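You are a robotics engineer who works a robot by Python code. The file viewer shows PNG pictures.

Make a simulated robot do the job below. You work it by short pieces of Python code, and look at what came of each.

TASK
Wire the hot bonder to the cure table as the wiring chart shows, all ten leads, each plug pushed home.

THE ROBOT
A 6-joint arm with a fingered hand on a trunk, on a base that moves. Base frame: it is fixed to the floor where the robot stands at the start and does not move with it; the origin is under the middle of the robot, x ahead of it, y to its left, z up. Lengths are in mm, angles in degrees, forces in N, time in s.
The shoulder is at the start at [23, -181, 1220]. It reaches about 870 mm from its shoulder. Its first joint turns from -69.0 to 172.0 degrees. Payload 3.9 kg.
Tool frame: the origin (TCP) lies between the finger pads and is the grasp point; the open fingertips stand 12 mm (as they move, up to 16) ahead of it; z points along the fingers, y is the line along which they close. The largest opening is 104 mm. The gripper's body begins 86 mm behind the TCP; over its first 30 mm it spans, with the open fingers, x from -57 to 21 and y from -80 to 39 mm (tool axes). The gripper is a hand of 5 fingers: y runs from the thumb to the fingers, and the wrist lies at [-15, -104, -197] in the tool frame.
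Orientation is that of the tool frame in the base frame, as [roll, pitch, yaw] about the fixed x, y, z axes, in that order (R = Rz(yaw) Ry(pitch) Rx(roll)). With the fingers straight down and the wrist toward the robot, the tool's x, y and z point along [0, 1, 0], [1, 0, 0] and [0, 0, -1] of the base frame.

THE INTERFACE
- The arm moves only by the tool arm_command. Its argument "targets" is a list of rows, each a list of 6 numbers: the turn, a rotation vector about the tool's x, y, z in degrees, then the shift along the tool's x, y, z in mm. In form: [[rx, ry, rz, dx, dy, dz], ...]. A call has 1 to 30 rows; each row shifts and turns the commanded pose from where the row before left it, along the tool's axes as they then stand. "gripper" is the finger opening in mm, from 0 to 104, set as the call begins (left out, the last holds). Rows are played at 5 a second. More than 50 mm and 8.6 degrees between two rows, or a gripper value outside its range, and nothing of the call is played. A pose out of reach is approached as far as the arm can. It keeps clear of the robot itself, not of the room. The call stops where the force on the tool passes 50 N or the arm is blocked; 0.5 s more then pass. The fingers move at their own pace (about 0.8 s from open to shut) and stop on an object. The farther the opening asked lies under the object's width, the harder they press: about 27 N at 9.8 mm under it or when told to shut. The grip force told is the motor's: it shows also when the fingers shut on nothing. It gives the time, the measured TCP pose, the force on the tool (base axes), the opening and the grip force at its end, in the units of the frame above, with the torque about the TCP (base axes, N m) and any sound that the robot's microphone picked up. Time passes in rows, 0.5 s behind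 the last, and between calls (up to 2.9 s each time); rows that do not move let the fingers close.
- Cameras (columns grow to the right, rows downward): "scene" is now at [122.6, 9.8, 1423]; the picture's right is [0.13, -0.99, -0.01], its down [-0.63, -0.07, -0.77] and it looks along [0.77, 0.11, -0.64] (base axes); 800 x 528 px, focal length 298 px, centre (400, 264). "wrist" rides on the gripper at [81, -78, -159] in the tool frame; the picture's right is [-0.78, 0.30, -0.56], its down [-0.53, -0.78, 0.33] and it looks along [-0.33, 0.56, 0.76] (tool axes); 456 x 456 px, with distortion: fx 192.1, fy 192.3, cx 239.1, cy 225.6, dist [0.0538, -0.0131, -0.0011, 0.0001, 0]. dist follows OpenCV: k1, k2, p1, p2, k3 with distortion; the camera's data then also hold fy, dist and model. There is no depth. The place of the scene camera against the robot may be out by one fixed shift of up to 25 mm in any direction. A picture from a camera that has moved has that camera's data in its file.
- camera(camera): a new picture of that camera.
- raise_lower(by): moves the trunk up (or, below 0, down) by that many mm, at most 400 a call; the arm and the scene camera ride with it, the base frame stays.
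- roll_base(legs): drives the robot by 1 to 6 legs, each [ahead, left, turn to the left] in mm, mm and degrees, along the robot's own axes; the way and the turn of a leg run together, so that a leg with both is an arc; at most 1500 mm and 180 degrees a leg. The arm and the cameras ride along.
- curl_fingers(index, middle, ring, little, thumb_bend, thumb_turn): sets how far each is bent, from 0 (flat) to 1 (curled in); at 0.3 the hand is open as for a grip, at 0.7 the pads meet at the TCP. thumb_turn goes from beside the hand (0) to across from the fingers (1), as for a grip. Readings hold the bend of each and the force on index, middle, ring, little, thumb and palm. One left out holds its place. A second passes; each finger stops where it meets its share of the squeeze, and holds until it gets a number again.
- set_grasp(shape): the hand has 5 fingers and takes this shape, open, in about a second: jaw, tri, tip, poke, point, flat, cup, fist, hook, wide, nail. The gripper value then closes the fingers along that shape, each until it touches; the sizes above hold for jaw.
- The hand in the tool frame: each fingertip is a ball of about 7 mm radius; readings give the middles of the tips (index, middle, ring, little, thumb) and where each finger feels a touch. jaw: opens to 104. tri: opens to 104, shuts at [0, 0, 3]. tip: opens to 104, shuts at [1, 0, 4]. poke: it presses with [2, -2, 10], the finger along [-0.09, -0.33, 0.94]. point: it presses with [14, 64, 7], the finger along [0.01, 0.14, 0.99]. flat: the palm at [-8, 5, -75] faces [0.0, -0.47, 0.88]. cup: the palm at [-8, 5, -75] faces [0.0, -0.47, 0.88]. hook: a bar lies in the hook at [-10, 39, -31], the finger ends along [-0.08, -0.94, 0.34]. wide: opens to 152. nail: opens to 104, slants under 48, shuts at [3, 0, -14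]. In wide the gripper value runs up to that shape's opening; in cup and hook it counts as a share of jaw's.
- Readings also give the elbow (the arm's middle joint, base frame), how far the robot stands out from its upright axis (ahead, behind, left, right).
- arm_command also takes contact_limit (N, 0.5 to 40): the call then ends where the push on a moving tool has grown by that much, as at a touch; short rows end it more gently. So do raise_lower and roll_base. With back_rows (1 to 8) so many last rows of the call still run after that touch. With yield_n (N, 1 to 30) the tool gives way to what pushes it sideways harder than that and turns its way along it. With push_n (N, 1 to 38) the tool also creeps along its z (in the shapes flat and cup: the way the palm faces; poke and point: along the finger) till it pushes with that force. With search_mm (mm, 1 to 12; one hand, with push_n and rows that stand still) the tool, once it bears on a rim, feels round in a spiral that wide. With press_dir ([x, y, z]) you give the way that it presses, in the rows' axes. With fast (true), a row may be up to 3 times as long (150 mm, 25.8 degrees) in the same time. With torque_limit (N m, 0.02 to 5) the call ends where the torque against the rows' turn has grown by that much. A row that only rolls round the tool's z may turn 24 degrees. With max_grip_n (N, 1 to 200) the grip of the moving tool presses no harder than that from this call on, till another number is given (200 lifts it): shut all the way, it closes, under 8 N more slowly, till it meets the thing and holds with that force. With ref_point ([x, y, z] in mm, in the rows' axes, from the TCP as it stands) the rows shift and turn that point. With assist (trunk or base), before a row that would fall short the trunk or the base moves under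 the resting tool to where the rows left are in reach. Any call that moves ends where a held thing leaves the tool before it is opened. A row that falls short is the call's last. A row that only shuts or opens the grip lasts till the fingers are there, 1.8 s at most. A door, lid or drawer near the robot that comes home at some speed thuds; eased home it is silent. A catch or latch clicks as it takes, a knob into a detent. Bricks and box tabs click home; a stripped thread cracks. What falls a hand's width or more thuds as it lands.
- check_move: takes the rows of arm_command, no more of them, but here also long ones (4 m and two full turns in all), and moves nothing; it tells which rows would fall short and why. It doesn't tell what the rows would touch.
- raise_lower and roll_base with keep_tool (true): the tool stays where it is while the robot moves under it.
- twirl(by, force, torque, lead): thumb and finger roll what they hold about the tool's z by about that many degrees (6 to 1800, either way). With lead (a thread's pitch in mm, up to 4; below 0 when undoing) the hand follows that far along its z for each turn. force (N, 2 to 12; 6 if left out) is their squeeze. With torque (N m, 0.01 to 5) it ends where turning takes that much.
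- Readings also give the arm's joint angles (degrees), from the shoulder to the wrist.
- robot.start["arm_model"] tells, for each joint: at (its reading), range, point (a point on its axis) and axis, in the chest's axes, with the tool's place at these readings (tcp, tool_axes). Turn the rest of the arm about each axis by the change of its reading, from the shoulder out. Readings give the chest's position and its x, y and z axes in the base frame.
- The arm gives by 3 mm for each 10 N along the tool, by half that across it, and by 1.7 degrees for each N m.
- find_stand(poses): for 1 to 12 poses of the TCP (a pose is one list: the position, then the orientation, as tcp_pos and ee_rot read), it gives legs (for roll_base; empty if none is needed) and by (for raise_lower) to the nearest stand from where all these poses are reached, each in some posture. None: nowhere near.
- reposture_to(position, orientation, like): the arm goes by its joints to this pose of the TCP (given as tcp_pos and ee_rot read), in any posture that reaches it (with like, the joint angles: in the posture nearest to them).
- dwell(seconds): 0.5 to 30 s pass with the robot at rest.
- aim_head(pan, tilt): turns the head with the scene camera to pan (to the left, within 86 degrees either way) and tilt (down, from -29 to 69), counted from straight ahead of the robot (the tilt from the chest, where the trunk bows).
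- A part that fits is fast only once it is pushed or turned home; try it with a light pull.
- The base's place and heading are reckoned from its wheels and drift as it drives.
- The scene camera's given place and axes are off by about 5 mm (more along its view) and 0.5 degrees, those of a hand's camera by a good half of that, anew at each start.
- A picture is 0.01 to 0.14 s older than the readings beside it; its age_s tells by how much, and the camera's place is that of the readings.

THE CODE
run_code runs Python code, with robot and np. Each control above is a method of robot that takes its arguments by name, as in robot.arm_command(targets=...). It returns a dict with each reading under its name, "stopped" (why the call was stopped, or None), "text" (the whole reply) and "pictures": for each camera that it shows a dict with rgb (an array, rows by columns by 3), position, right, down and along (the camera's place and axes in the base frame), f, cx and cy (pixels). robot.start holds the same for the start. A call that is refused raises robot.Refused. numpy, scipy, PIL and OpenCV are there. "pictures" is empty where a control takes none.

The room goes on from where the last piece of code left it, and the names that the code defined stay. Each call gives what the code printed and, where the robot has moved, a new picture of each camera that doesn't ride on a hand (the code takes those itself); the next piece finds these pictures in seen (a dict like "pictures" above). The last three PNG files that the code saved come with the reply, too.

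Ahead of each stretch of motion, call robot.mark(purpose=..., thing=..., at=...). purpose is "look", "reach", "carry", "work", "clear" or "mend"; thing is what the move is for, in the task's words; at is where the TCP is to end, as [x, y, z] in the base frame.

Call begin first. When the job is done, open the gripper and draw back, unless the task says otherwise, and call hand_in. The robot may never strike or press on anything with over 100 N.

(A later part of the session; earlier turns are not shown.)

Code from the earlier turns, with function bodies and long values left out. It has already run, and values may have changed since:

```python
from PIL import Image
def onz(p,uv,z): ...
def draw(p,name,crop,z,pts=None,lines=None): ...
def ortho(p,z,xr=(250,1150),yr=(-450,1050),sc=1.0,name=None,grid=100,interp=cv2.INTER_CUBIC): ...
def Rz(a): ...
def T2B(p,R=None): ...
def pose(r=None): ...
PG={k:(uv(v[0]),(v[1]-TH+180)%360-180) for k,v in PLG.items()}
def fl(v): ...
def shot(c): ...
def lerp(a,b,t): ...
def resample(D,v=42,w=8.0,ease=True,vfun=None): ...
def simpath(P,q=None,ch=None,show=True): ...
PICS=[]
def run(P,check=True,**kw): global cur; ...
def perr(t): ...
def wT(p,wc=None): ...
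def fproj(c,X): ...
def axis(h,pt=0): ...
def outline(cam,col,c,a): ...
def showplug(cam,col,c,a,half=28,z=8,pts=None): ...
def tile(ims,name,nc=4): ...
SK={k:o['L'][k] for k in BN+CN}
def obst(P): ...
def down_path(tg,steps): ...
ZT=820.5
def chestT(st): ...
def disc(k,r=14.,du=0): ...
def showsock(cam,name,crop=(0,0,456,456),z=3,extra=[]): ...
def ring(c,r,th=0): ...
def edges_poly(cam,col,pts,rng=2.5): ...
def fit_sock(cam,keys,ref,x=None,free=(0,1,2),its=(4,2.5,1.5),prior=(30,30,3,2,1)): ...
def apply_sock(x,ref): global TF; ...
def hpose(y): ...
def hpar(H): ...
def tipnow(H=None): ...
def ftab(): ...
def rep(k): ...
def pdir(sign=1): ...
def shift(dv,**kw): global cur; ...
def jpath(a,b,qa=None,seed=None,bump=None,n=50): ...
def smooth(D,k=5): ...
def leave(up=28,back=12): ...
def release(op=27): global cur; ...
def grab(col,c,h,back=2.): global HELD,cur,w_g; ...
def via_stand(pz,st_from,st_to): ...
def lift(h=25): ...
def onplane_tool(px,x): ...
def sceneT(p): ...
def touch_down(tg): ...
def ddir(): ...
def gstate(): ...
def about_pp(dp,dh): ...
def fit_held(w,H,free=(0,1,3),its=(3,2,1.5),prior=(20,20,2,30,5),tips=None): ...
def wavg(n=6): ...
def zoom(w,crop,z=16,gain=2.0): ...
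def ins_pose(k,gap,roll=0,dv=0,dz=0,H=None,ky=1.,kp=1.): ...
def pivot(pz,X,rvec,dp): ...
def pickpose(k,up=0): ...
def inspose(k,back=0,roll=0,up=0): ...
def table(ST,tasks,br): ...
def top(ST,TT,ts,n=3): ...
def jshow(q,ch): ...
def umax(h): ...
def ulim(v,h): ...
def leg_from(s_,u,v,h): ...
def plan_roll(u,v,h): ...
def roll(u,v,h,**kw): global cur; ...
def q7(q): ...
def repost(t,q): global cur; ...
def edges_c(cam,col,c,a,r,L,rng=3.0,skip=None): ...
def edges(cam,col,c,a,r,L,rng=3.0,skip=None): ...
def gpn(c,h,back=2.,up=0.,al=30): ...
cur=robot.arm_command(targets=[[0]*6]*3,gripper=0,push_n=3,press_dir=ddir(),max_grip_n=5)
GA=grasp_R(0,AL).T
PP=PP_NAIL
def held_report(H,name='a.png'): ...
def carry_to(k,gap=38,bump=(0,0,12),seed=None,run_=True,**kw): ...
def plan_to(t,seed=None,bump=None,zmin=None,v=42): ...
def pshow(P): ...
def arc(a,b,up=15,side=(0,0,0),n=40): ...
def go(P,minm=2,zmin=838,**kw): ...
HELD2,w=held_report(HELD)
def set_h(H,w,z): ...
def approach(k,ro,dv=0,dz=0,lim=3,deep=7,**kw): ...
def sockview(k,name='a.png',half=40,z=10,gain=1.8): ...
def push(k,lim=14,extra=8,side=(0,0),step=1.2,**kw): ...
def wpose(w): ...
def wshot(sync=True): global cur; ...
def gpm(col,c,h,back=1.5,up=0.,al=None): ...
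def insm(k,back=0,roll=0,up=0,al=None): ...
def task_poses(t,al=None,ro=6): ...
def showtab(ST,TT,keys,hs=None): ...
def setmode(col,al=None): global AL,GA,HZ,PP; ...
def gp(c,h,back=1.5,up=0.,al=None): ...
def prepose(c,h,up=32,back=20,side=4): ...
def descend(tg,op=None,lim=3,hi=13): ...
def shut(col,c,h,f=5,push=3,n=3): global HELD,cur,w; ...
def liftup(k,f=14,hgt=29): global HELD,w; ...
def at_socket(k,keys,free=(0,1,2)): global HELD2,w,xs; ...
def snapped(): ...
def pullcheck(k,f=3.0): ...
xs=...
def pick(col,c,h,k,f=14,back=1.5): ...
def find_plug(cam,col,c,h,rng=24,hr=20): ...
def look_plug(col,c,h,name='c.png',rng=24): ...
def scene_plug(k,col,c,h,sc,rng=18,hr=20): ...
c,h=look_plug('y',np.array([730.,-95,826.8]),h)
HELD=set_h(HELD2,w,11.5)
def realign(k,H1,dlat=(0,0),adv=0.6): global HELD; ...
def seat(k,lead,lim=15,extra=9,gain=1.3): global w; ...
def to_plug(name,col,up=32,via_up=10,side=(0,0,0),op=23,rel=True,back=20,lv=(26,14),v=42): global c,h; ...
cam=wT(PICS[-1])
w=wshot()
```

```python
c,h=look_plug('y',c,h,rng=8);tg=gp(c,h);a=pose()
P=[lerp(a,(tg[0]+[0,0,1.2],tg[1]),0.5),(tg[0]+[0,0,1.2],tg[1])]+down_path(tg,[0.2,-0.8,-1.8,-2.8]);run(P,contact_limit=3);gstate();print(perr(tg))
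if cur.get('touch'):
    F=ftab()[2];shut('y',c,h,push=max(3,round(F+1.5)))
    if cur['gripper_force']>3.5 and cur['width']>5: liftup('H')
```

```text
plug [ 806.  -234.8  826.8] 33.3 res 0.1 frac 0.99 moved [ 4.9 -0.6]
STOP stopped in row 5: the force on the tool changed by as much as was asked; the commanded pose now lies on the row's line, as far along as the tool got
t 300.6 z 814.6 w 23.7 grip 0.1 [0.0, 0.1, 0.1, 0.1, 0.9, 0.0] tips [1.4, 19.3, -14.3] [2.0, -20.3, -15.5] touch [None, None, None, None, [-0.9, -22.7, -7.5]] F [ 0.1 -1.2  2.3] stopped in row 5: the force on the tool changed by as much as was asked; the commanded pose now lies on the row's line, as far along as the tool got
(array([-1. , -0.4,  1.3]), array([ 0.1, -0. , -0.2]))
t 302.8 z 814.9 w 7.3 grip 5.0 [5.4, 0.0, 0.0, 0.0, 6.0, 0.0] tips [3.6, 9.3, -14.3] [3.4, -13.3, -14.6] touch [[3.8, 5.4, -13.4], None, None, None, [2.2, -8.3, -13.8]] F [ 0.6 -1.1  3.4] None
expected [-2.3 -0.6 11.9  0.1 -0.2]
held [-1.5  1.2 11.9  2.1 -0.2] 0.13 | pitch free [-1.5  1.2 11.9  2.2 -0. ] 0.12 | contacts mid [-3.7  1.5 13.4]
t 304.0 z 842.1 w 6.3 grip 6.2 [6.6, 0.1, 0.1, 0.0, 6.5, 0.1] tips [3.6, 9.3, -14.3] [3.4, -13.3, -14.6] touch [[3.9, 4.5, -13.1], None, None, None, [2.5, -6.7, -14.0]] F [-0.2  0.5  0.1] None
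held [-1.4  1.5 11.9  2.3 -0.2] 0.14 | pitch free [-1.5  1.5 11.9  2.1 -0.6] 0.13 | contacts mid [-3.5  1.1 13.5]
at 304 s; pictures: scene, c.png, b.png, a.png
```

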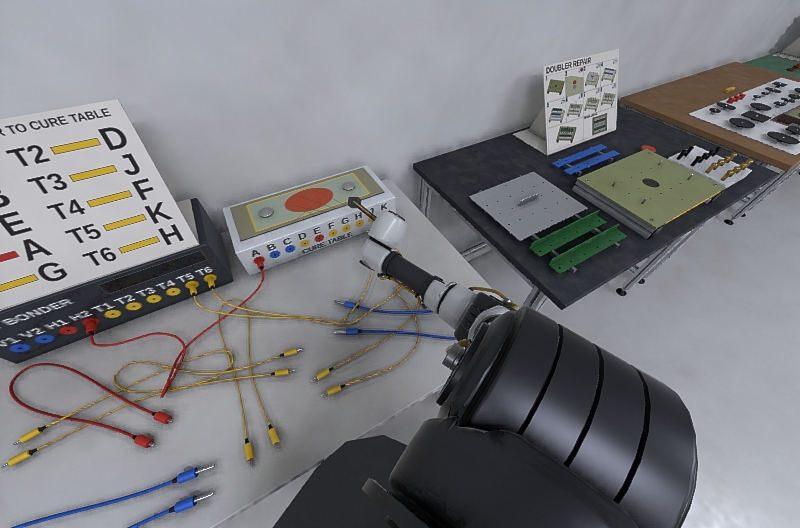

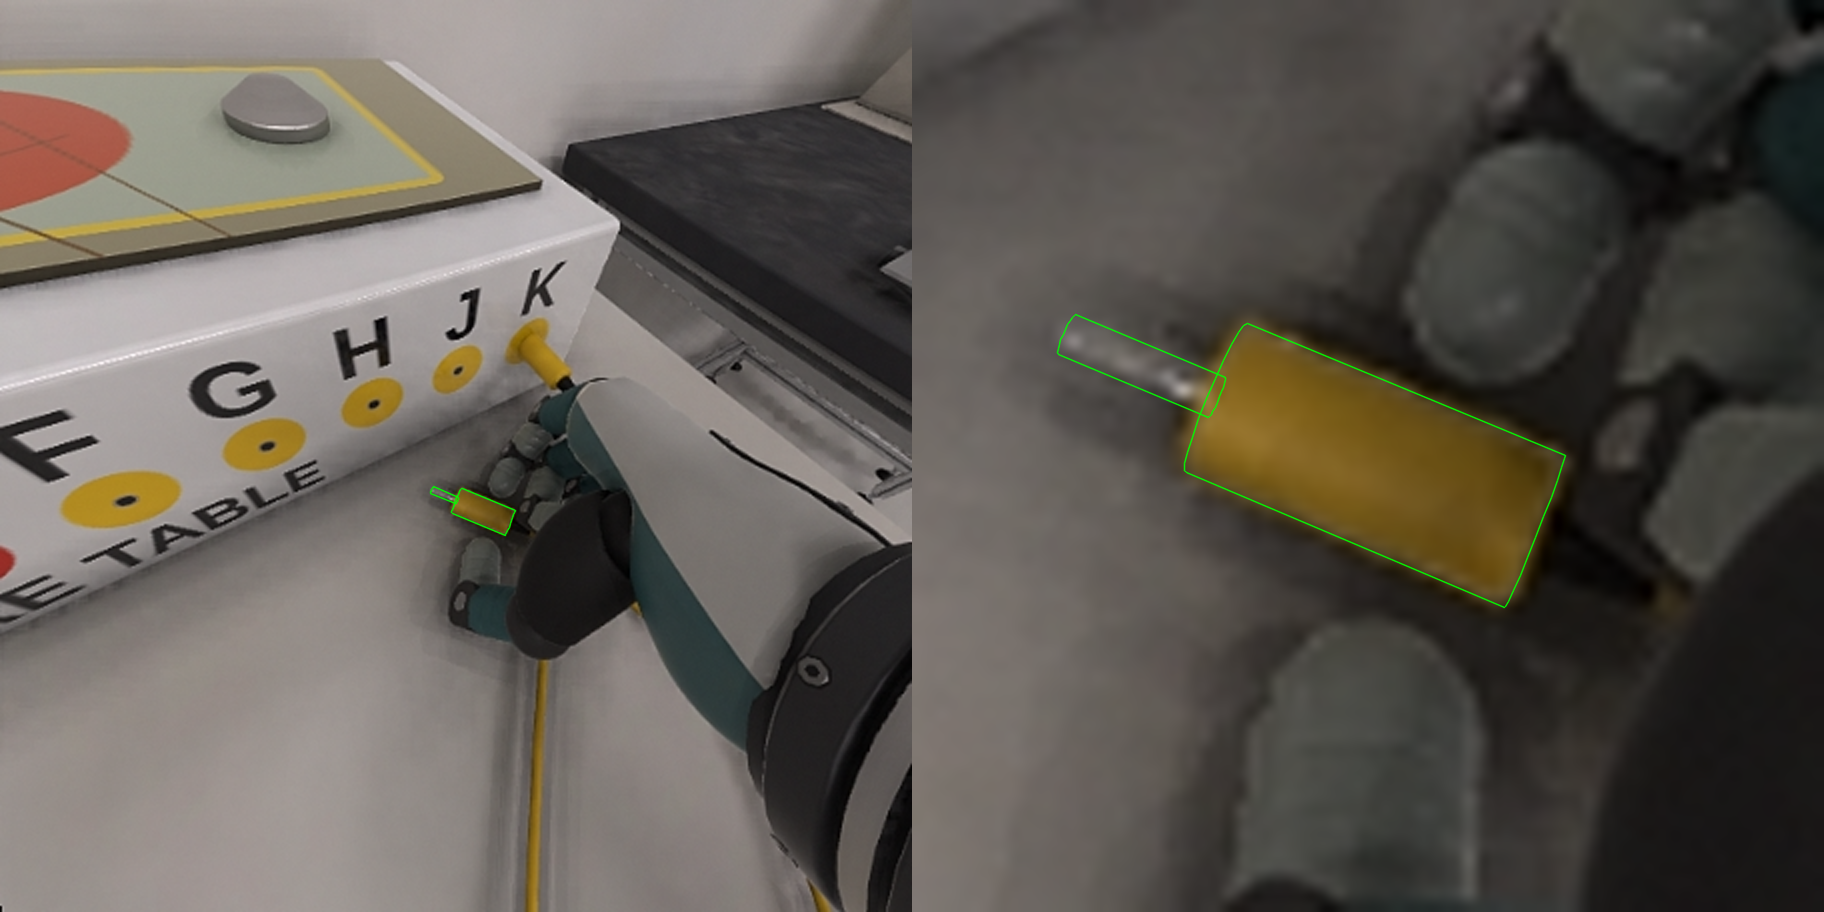

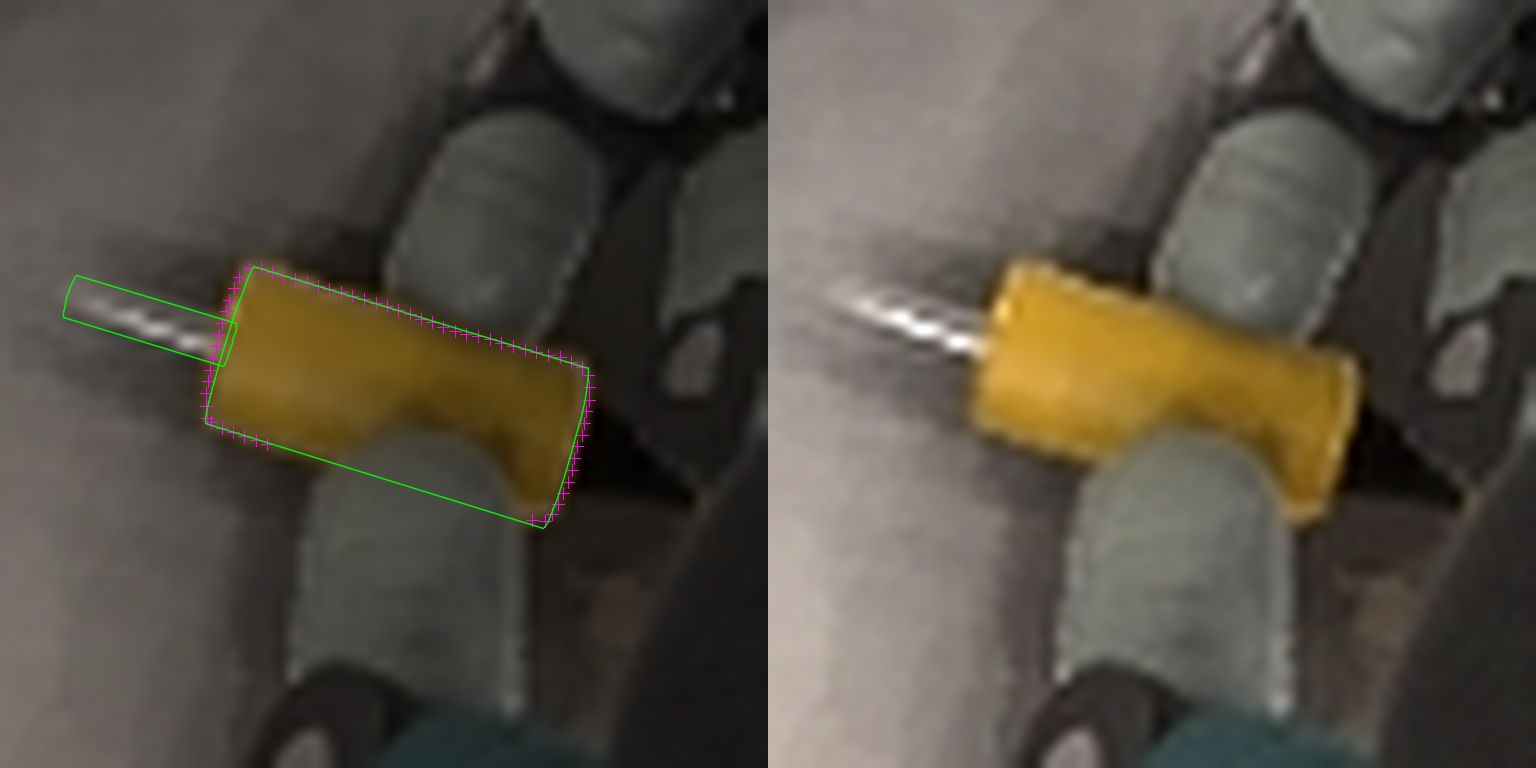

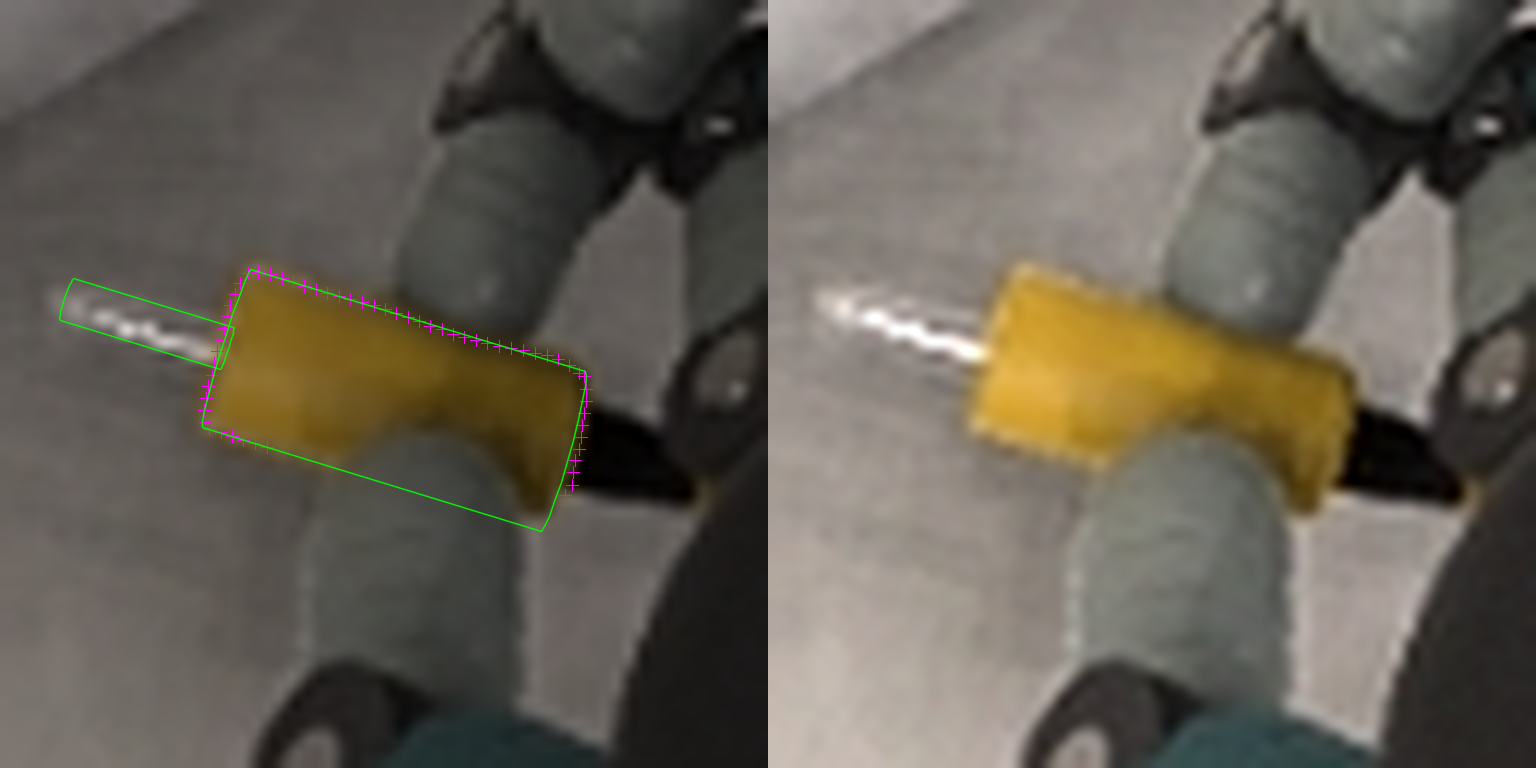

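```python
def set_yaw(H,yaw):
    y=hpar(H);y[3]=yaw;H=dict(H);H['c'],H['a']=hpose(y);return H
ROLL=0;t=ins_pose('H',30,ROLL,H=set_yaw(HELD,3.5));P=resample(arc(pose(),t,4),v=25);pshow(P)
assert go(P,gripper=0,max_grip_n=16)
gstate();at_socket('H',['E','F','G','H','J'])
assert np.abs(xs[:2]).max()<5
HELD=set_h(HELD2,w,11.3);yw=hpar(HELD)[3];HELD=set_yaw(HELD,0.6*yw+1.8)
approach('H',ROLL,dz=1.0,deep=9);gstate();w=sockview('H',gain=1.3);rep('H')
```

```text
[[803, -234, 858], [802, -229, 862], [801, -224, 865], [799, -220, 866], [798, -215, 867], [798, -212, 867], [797, -210, 867]]
{'n': 7, 'err': np.float64(0.0), 'margin': [73.0, 46.0, 64.0, 141.0, 36.0, 48.0], 'clear': 72, 'sigma': 89, 'step': 6, 'zmin': 844, 'qend': [21.0, 23.0, 66.0, -23.0, -79.0, 124.0]}
t 306.0 z 852.8 w 6.1 grip 6.7 [6.9, 0.0, 0.0, 0.0, 6.8, 0.1] tips [2.8, 8.9, -12.5] [1.3, -12.7, -14.7] touch [[3.3, 4.8, -13.0], None, None, None, [1.5, -7.1, -13.2]] F [ 0.2 -0.5  0.1] None
held [-1.8  1.8 11.9  4.5 -0.2] 0.11 | pitch free [-1.9  1.8 11.9  3.8 -1.6] 0.12 | contacts mid [-4.   1.2 12.7]
sock [-0.92 -1.08  0.13  0.    0.  ] {'E': 114, 'F': 116, 'G': 83, 'H': 66, 'J': 56} 0.06
held [-1.8  1.5 11.3  4.5 -0.2]
STOP stopped in row 11: the force on the tool changed by as much as was asked; the commanded pose now lies on the row's line, as far along as the tool got
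tip-socket [ 3.5  1.2 -1.8] F [-2.8 -1.2  0.5] w 6.3 touch [[3.5, 5.0, -12.4], [2.8, -7.2, -13.0]] ["stopped in row 11: the force on the tool changed by as much as was asked; the commanded pose now lies on the row's line, as far along as the tool got"]
t 309.0 z 851.7 w 6.3 grip 10.7 [10.3, 0.0, 0.1, 0.1, 9.5, 0.0] tips [3.9, 8.4, -14.1] [1.3, -12.7, -14.7] touch [[3.5, 5.0, -12.4], None, None, None, [2.8, -7.2, -13.0]] F [-2.8 -1.2  0.5] stopped in row 11: the force on the tool changed by as much as was asked; the commanded pose now lies on the row's line, as far along as the tool got
tip-socket [ 3.8 -0.4 -1. ] F [-2.8 -1.2  0.5] w 6.3 touch [[3.5, 5.0, -12.4], [2.8, -7.2, -13.0]] ["stopped in row 11: the force on the tool changed by as much as was asked; the commanded pose now lies on the row's line, as far along as the tool got"]
at 309 s; pictures: scene, b.png, a.png
```

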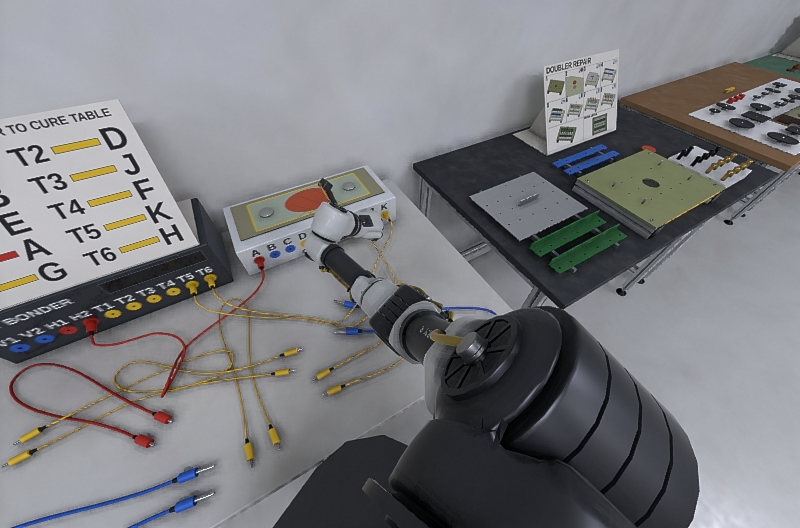

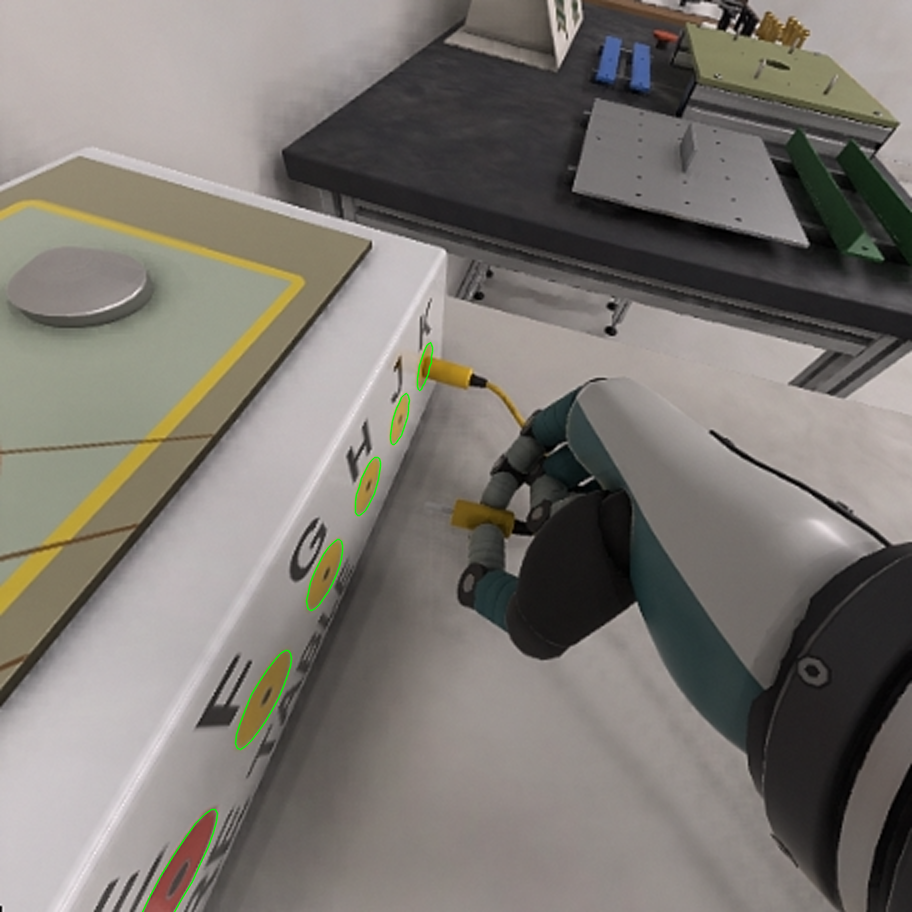

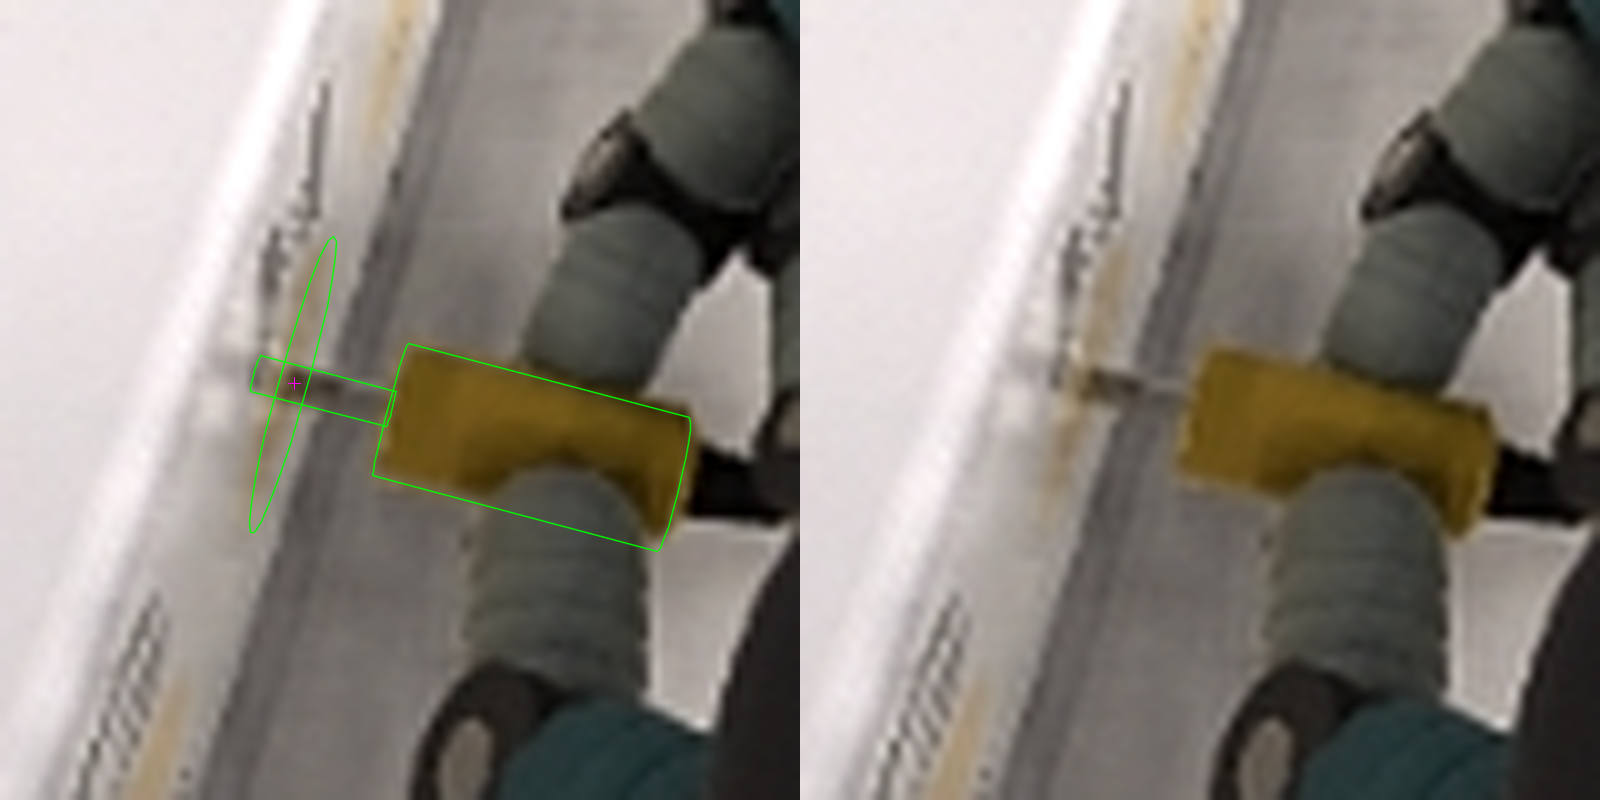

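```python
def advance(k,dv,dz,lim=6,n=8):
    shift([[0.4,dv/2,dz/2]]*2+[[1.2,0,0]]*n,contact_limit=lim);rep(k);gstate();return (tipnow()-SK[k])[0]
d=advance('H',-0.7,1.0)
if d>6.5 and np.abs(ftab()[1:]).max()<1.8: seat('H','yf')
else: w=sockview('H',gain=1.3)
```

```text
tip-socket [ 9.9  0.7 -0.3] F [-3.2 -0.1 -1.1] w 5.5 touch [[3.6, 3.8, -9.8], [2.9, -7.4, -13.4]] ["stopped in row 10: the force on the tool changed by as much as was asked; the commanded pose now lies on the row's line, as far along as the tool got"]
t 311.5 z 853.2 w 5.5 grip 15.9 [15.4, 0.0, 0.1, 0.0, 15.0, 0.0] tips [3.3, 9.3, -12.8] [1.1, -12.8, -15.8] touch [[3.6, 3.8, -9.8], None, None, None, [2.9, -7.4, -13.4]] F [-3.2 -0.1 -1.1] stopped in row 10: the force on the tool changed by as much as was asked; the commanded pose now lies on the row's line, as far along as the tool got
tip-socket [16.8  1.3  0.2] F [-8.5  2.   0.3] w 5.7 touch [[3.4, 3.8, -10.6], [1.9, -7.7, -13.0]] ['heard: snap', "stopped in row 11: the force on the tool changed by as much as was asked; the commanded pose now lies on the row's line, as far along as the tool got"]
t 314.5 z 853.6 w 5.7 grip 16.6 [15.9, 0.0, 0.0, 0.0, 17.0, 0.0] tips [3.6, 9.6, -13.2] [1.1, -12.8, -15.8] touch [[3.4, 3.8, -10.6], None, None, None, [1.9, -7.7, -13.0]] F [-8.5  2.   0.3] stopped in row 11: the force on the tool changed by as much as was asked; the commanded pose now lies on the row's line, as far along as the tool got
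pull: from 8.5 to 3.1 moved -4.0 of 7.3
tip-socket [12.8  2.8  0.7] F [ 3.1  0.  -1.5] w 4.9 touch [[3.4, 4.0, -12.3], [3.0, -8.9, -12.9]] []
holds True
at 316 s; pictures: scene, a.png
```

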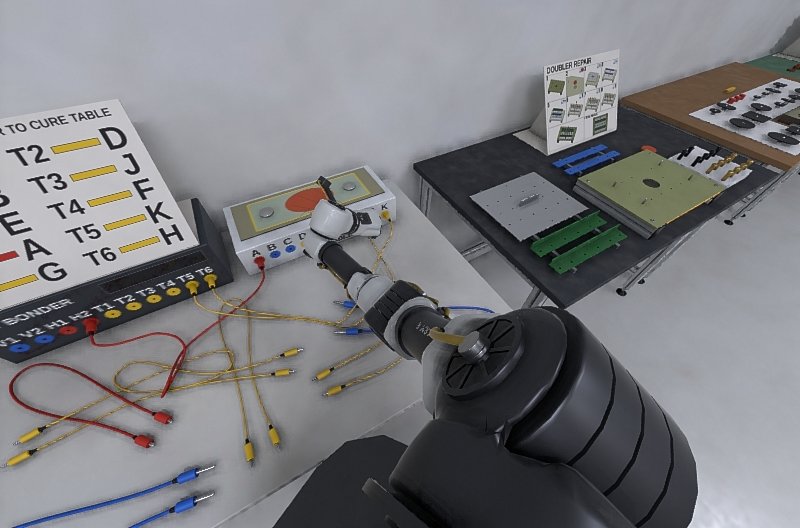

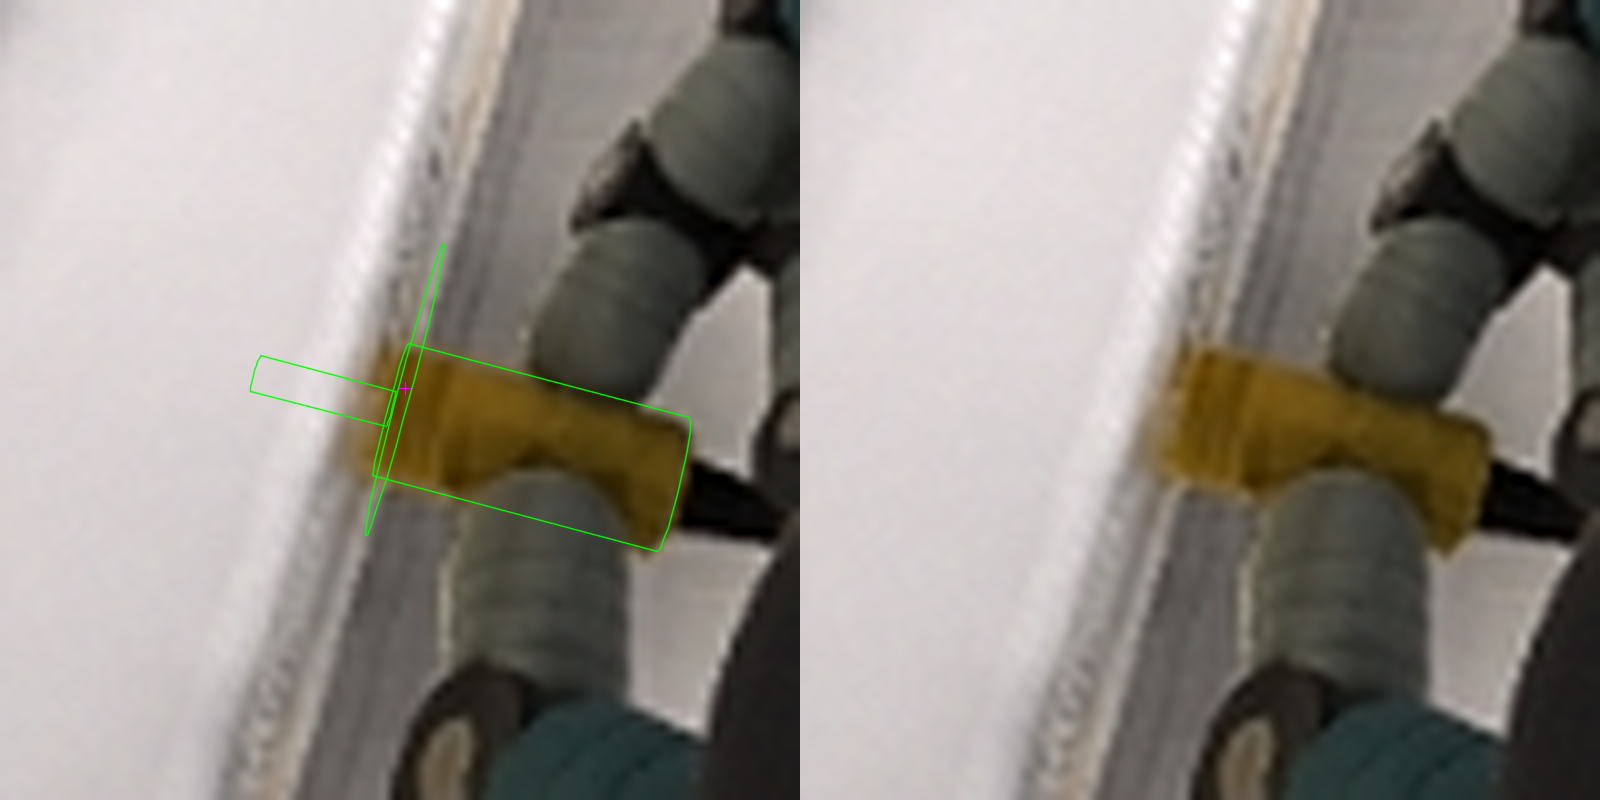

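```python
wk=[p for p in PICS if abs(p['r']['t']-295.6)<1.0][-1];print(wk['r']['t'],wk['r']['width'])
Image.fromarray(zoom(wk,(210,180,310,340),6,1.5)).save('a.png')
s=shot('scene');sc=sceneT(s);x_,n,e=fit_sock(sc,['B','C','D','T4','T3','T2','T1'],'B',its=(6,4,2.5,1.5));print(x_,n,e)
ortho(sc,ZT+5,(350,900),(-450,720),1.4,'b.png');
```

```text
296.3 24.0
[-4.46 -3.   -0.61  0.    0.  ] {'B': 30, 'C': 29, 'T4': 36, 'T3': 37, 'T2': 39, 'T1': 40} 0.12777268757946558
at 316 s; pictures: a.png, b.png
```

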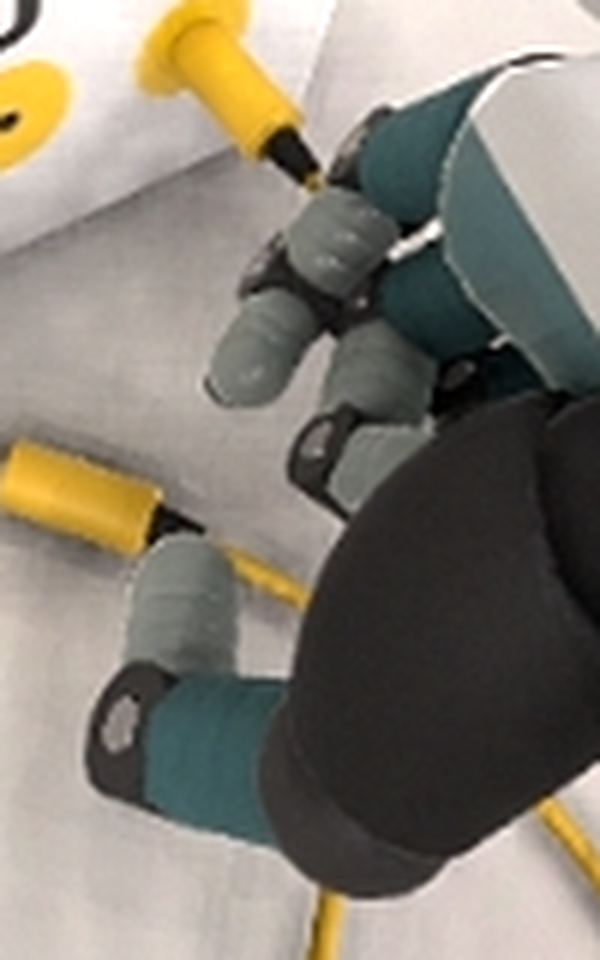

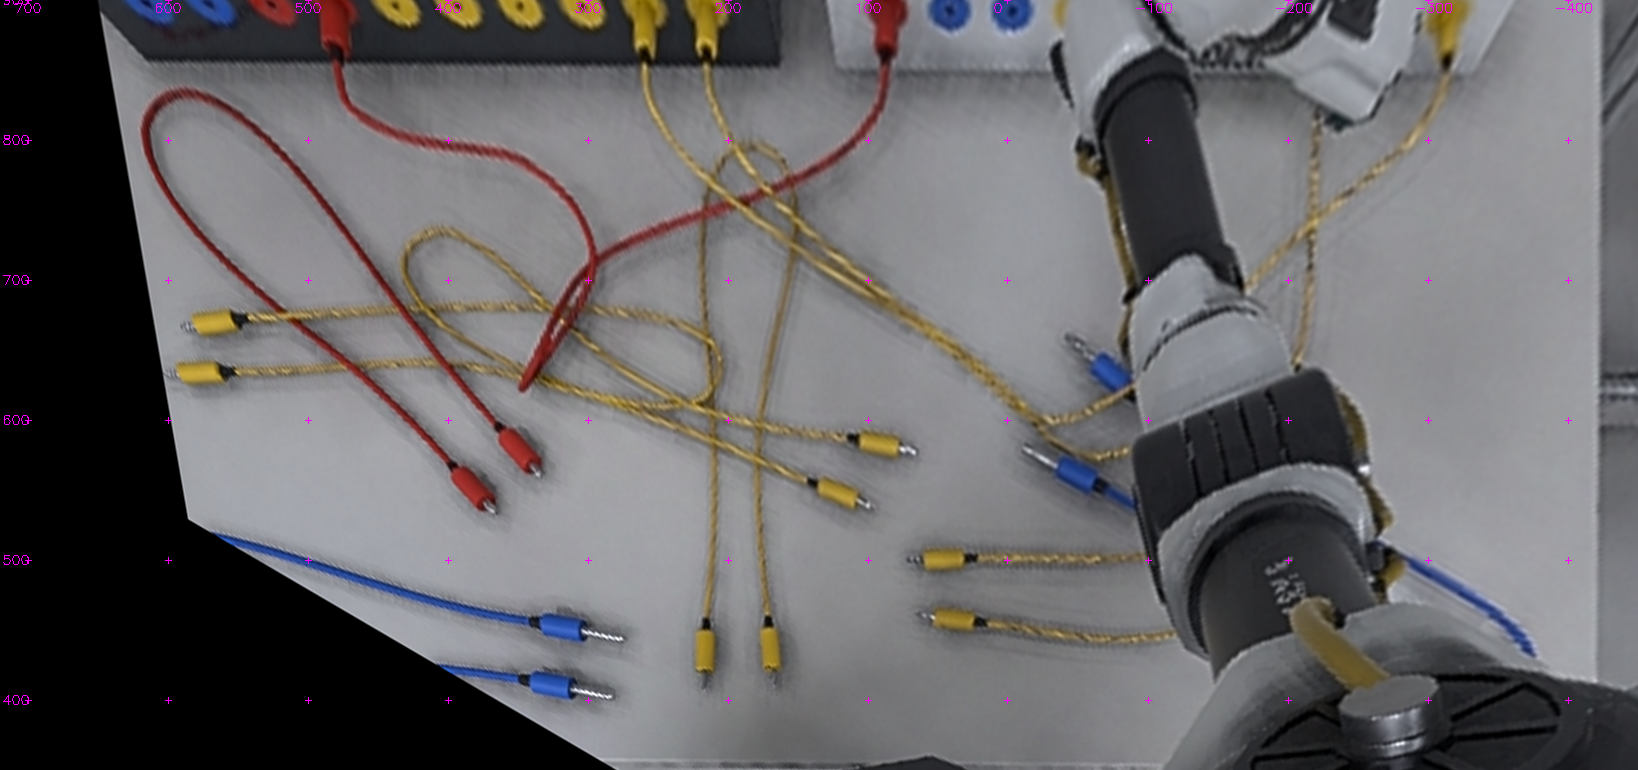

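```python
w_=w;w=wk
for nm,px,x_ in(('thumb IP',(229.5,299.5),11),('index DIP',(252,224.2),10),('index PIP',(267.8,204.5),11),('middle DIP',(262.5,252.5),-2)):
    X=onplane_tool(px,x_);print(nm,X.round(1),'levelled, rel. pinch',(GA.T@(X-[8,0,0]-PP)).round(1))
w=w_
PG['bR1']=(np.array([638,-70,828.2]),52.)
c,h=PG['bR1'];t=gpm('b',c,h,back=8,up=42);t=(t[0]+5*axis(h+90),t[1])
release(23);robot.mark(purpose='reach',thing='blue lead plug',at=fl(T2B(gpm('b',c,h)[0])))
D,a,qa=leave(26,14);P=resample(smooth(D+arc(a,t,6)[1:],6));pshow(P);assert go(P)
cur=robot.set_grasp(shape='tip');setmode('b');gstate()
c,h=look_plug('b',c,h)
```

```text
thumb IP [ 11.  -42.9 -27.9] levelled, rel. pinch [-5.8 42.9 11.9]
index DIP [ 10.   31.2 -22.1] levelled, rel. pinch [ -3.9 -31.2   6.3]
index PIP [ 11.   45.8 -41.3] levelled, rel. pinch [-12.  -45.8  23.7]
middle DIP [ -2.    2.7 -34.1] levelled, rel. pinch [-20.1  -2.7  11.3]
[[828, -208, 886], [803, -195, 896], [777, -178, 897], [752, -162, 898], [726, -145, 898], [701, -129, 897], [676, -112, 895], [650, -95, 892], [633, -83, 890], [625, -78, 889]]
{'n': 10, 'err': np.float64(0.0), 'margin': [45.0, 46.0, 23.0, 140.0, 33.0, 49.0], 'clear': 55, 'sigma': 72, 'step': 14, 'zmin': 872, 'qend': [-21.0, 24.0, 121.0, -10.0, -66.0, 90.0]}
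t 321.4 z 873.7 w 99.8 grip 0.0 [0.0, 0.0, 0.1, 0.1, 0.0, 0.0] tips [0.2, 55.3, 3.5] [0.6, -58.2, 2.0] touch None F [ 0.3 -0.1  0.8] None
plug [637.2 -71.  828.2] 48.4 res 0.11 frac 0.76 moved [-0.8 -1. ]
at 321 s; pictures: scene, c.png
```

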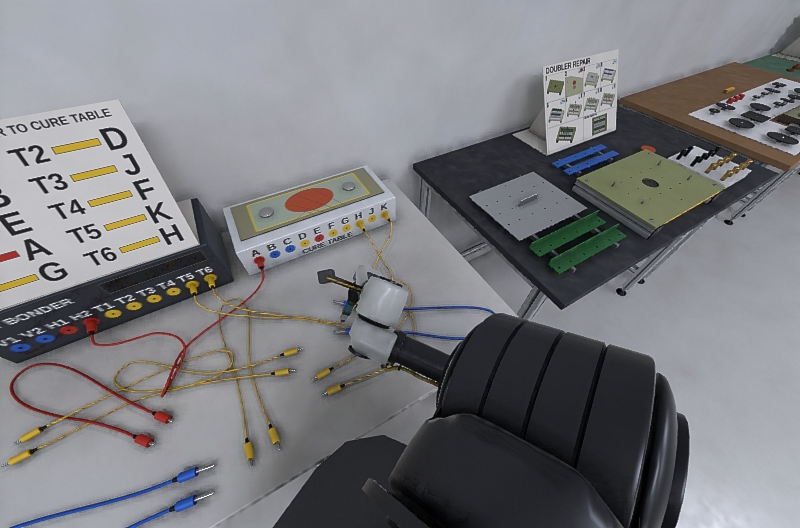

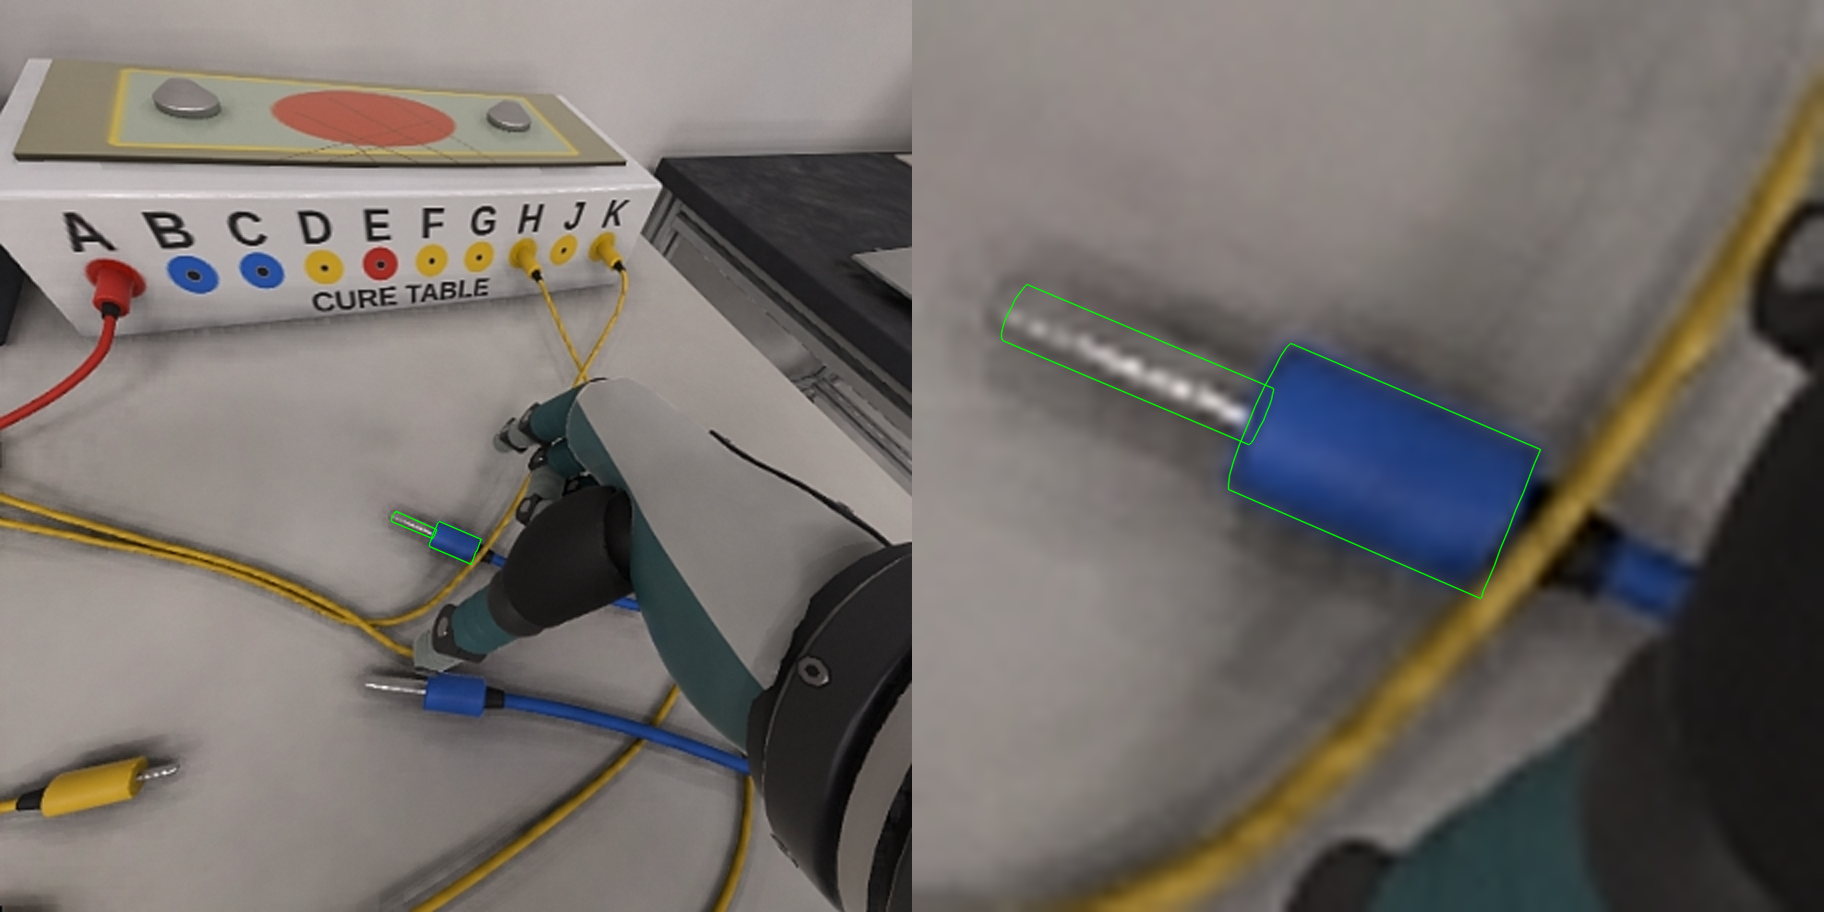

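```python
cam=wT(PICS[-1]);m=fproj(cam,c[None])[0];x0,y0=int(m[0]-38),int(m[1]-38)
for zx,zy in((600,560),(488,690),(388,780),(288,860),(750,350)):
    X=onz(cam,(x0+zx/12-.5,y0+zy/12-.5),829);print((Rz(h).T@(X-c)).round(1),end=' ')
tg=gp(c,h,back=-0.5);e=descend(tg,op=26);gstate();w=wshot();tile([showplug(wT(w),'b',c,axis(h),38,12)],'a.png',1)
```

```text
[-15.    3.7   0.8] [-9.7 19.4  0.8] [-4.4 30.3  0.8] [ 1.  39.9  0.8] [-21.4 -23.1   0.8] STOP stopped in row 11: the force on the tool changed by as much as was asked; the commanded pose now lies on the row's line, as far along as the tool got
down: err (array([ 0.3, -1. , -0.1]), array([ 0. , -0.1,  0.2])) tips z [829.2 830.5] [None, None, None, None, [-5.4, -22.6, 13.1]]
t 324.6 z 832.5 w 25.8 grip 0.1 [0.1, 0.0, 0.1, 0.0, 2.2, 0.1] tips [1.0, 20.0, 4.2] [1.1, -21.3, 2.8] touch [None, None, None, None, [-5.4, -22.6, 13.1]] F [ 0.7 -0.5  2.3] stopped in row 11: the force on the tool changed by as much as was asked; the commanded pose now lies on the row's line, as far along as the tool got
at 325 s; pictures: scene, a.png
```

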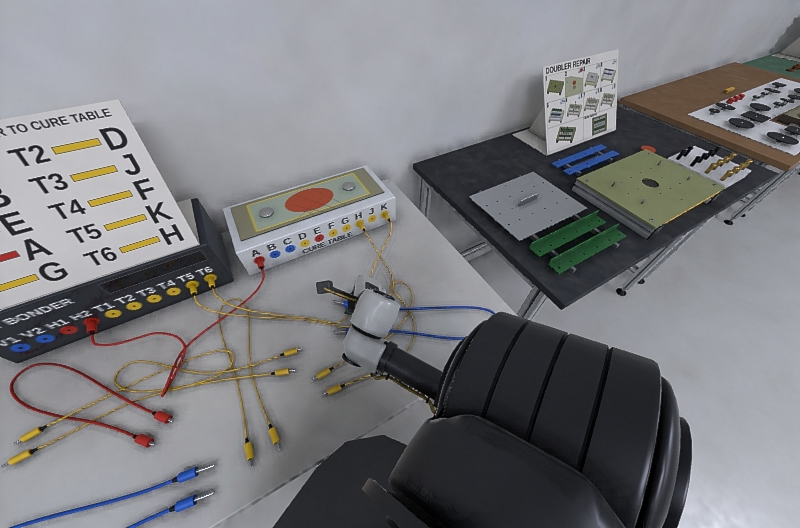

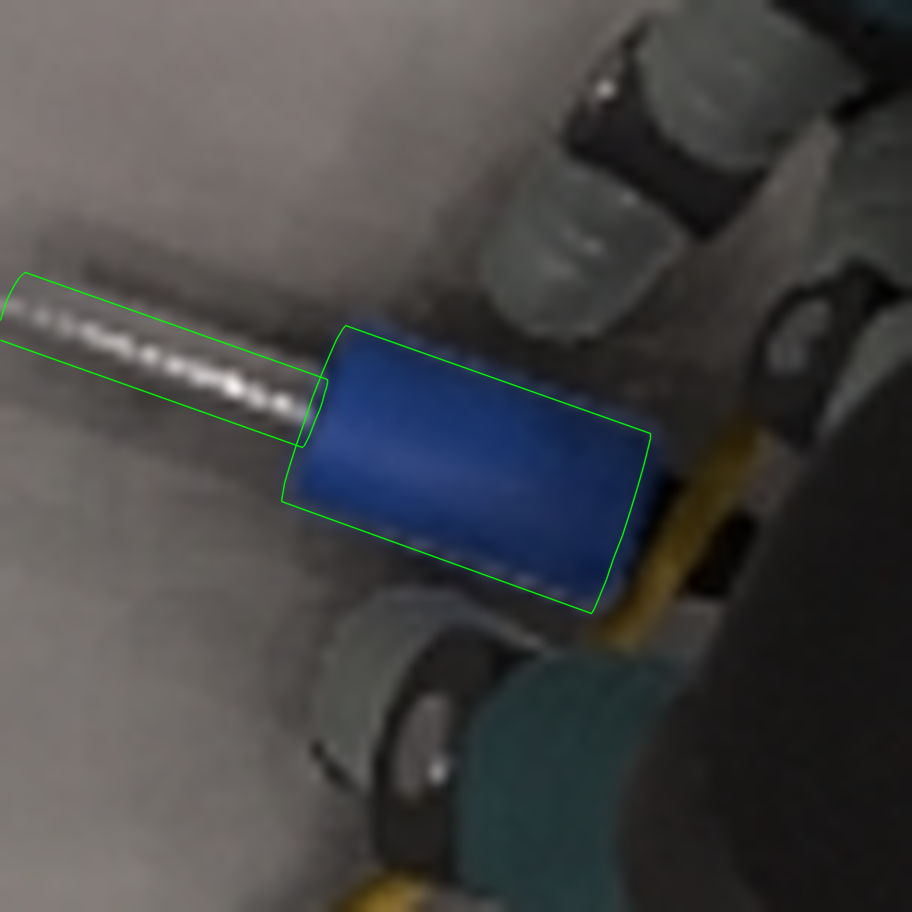

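```python
p,R=pose();X=p+R@np.array(cur['fingertips'][4]);t=pivot((p,R),X,3*axis(h),[0,0,0]);run([t],check=False)
shut('b',c,h,f=200,push=3,n=5);print(cur['bend'])
```

```text
t 327.2 z 833.4 w 8.0 grip 27.3 [24.1, 0.0, 0.1, 0.0, 24.7, 0.0] tips [0.2, 11.8, 4.0] [-0.3, -10.0, 3.1] touch [[-0.1, 9.4, 5.1], None, None, None, [-0.2, -5.7, 3.8]] F [ 0.8 -0.5  3.2] None
expected [ 2.5  0.1 -5.2 -0.3 -0.1]
held [ 1.8 -1.1 -5.2  1.2 -0.1] 0.32 | pitch free [  2.   -1.2  -5.2 -12.  -27.3] 0.22 | contacts mid [ 1.9 -1.8 -4. ]
[0.66, 0.99, 1.0, 1.0, 0.67, 1.0]
at 327 s; pictures: scene, b.png
```

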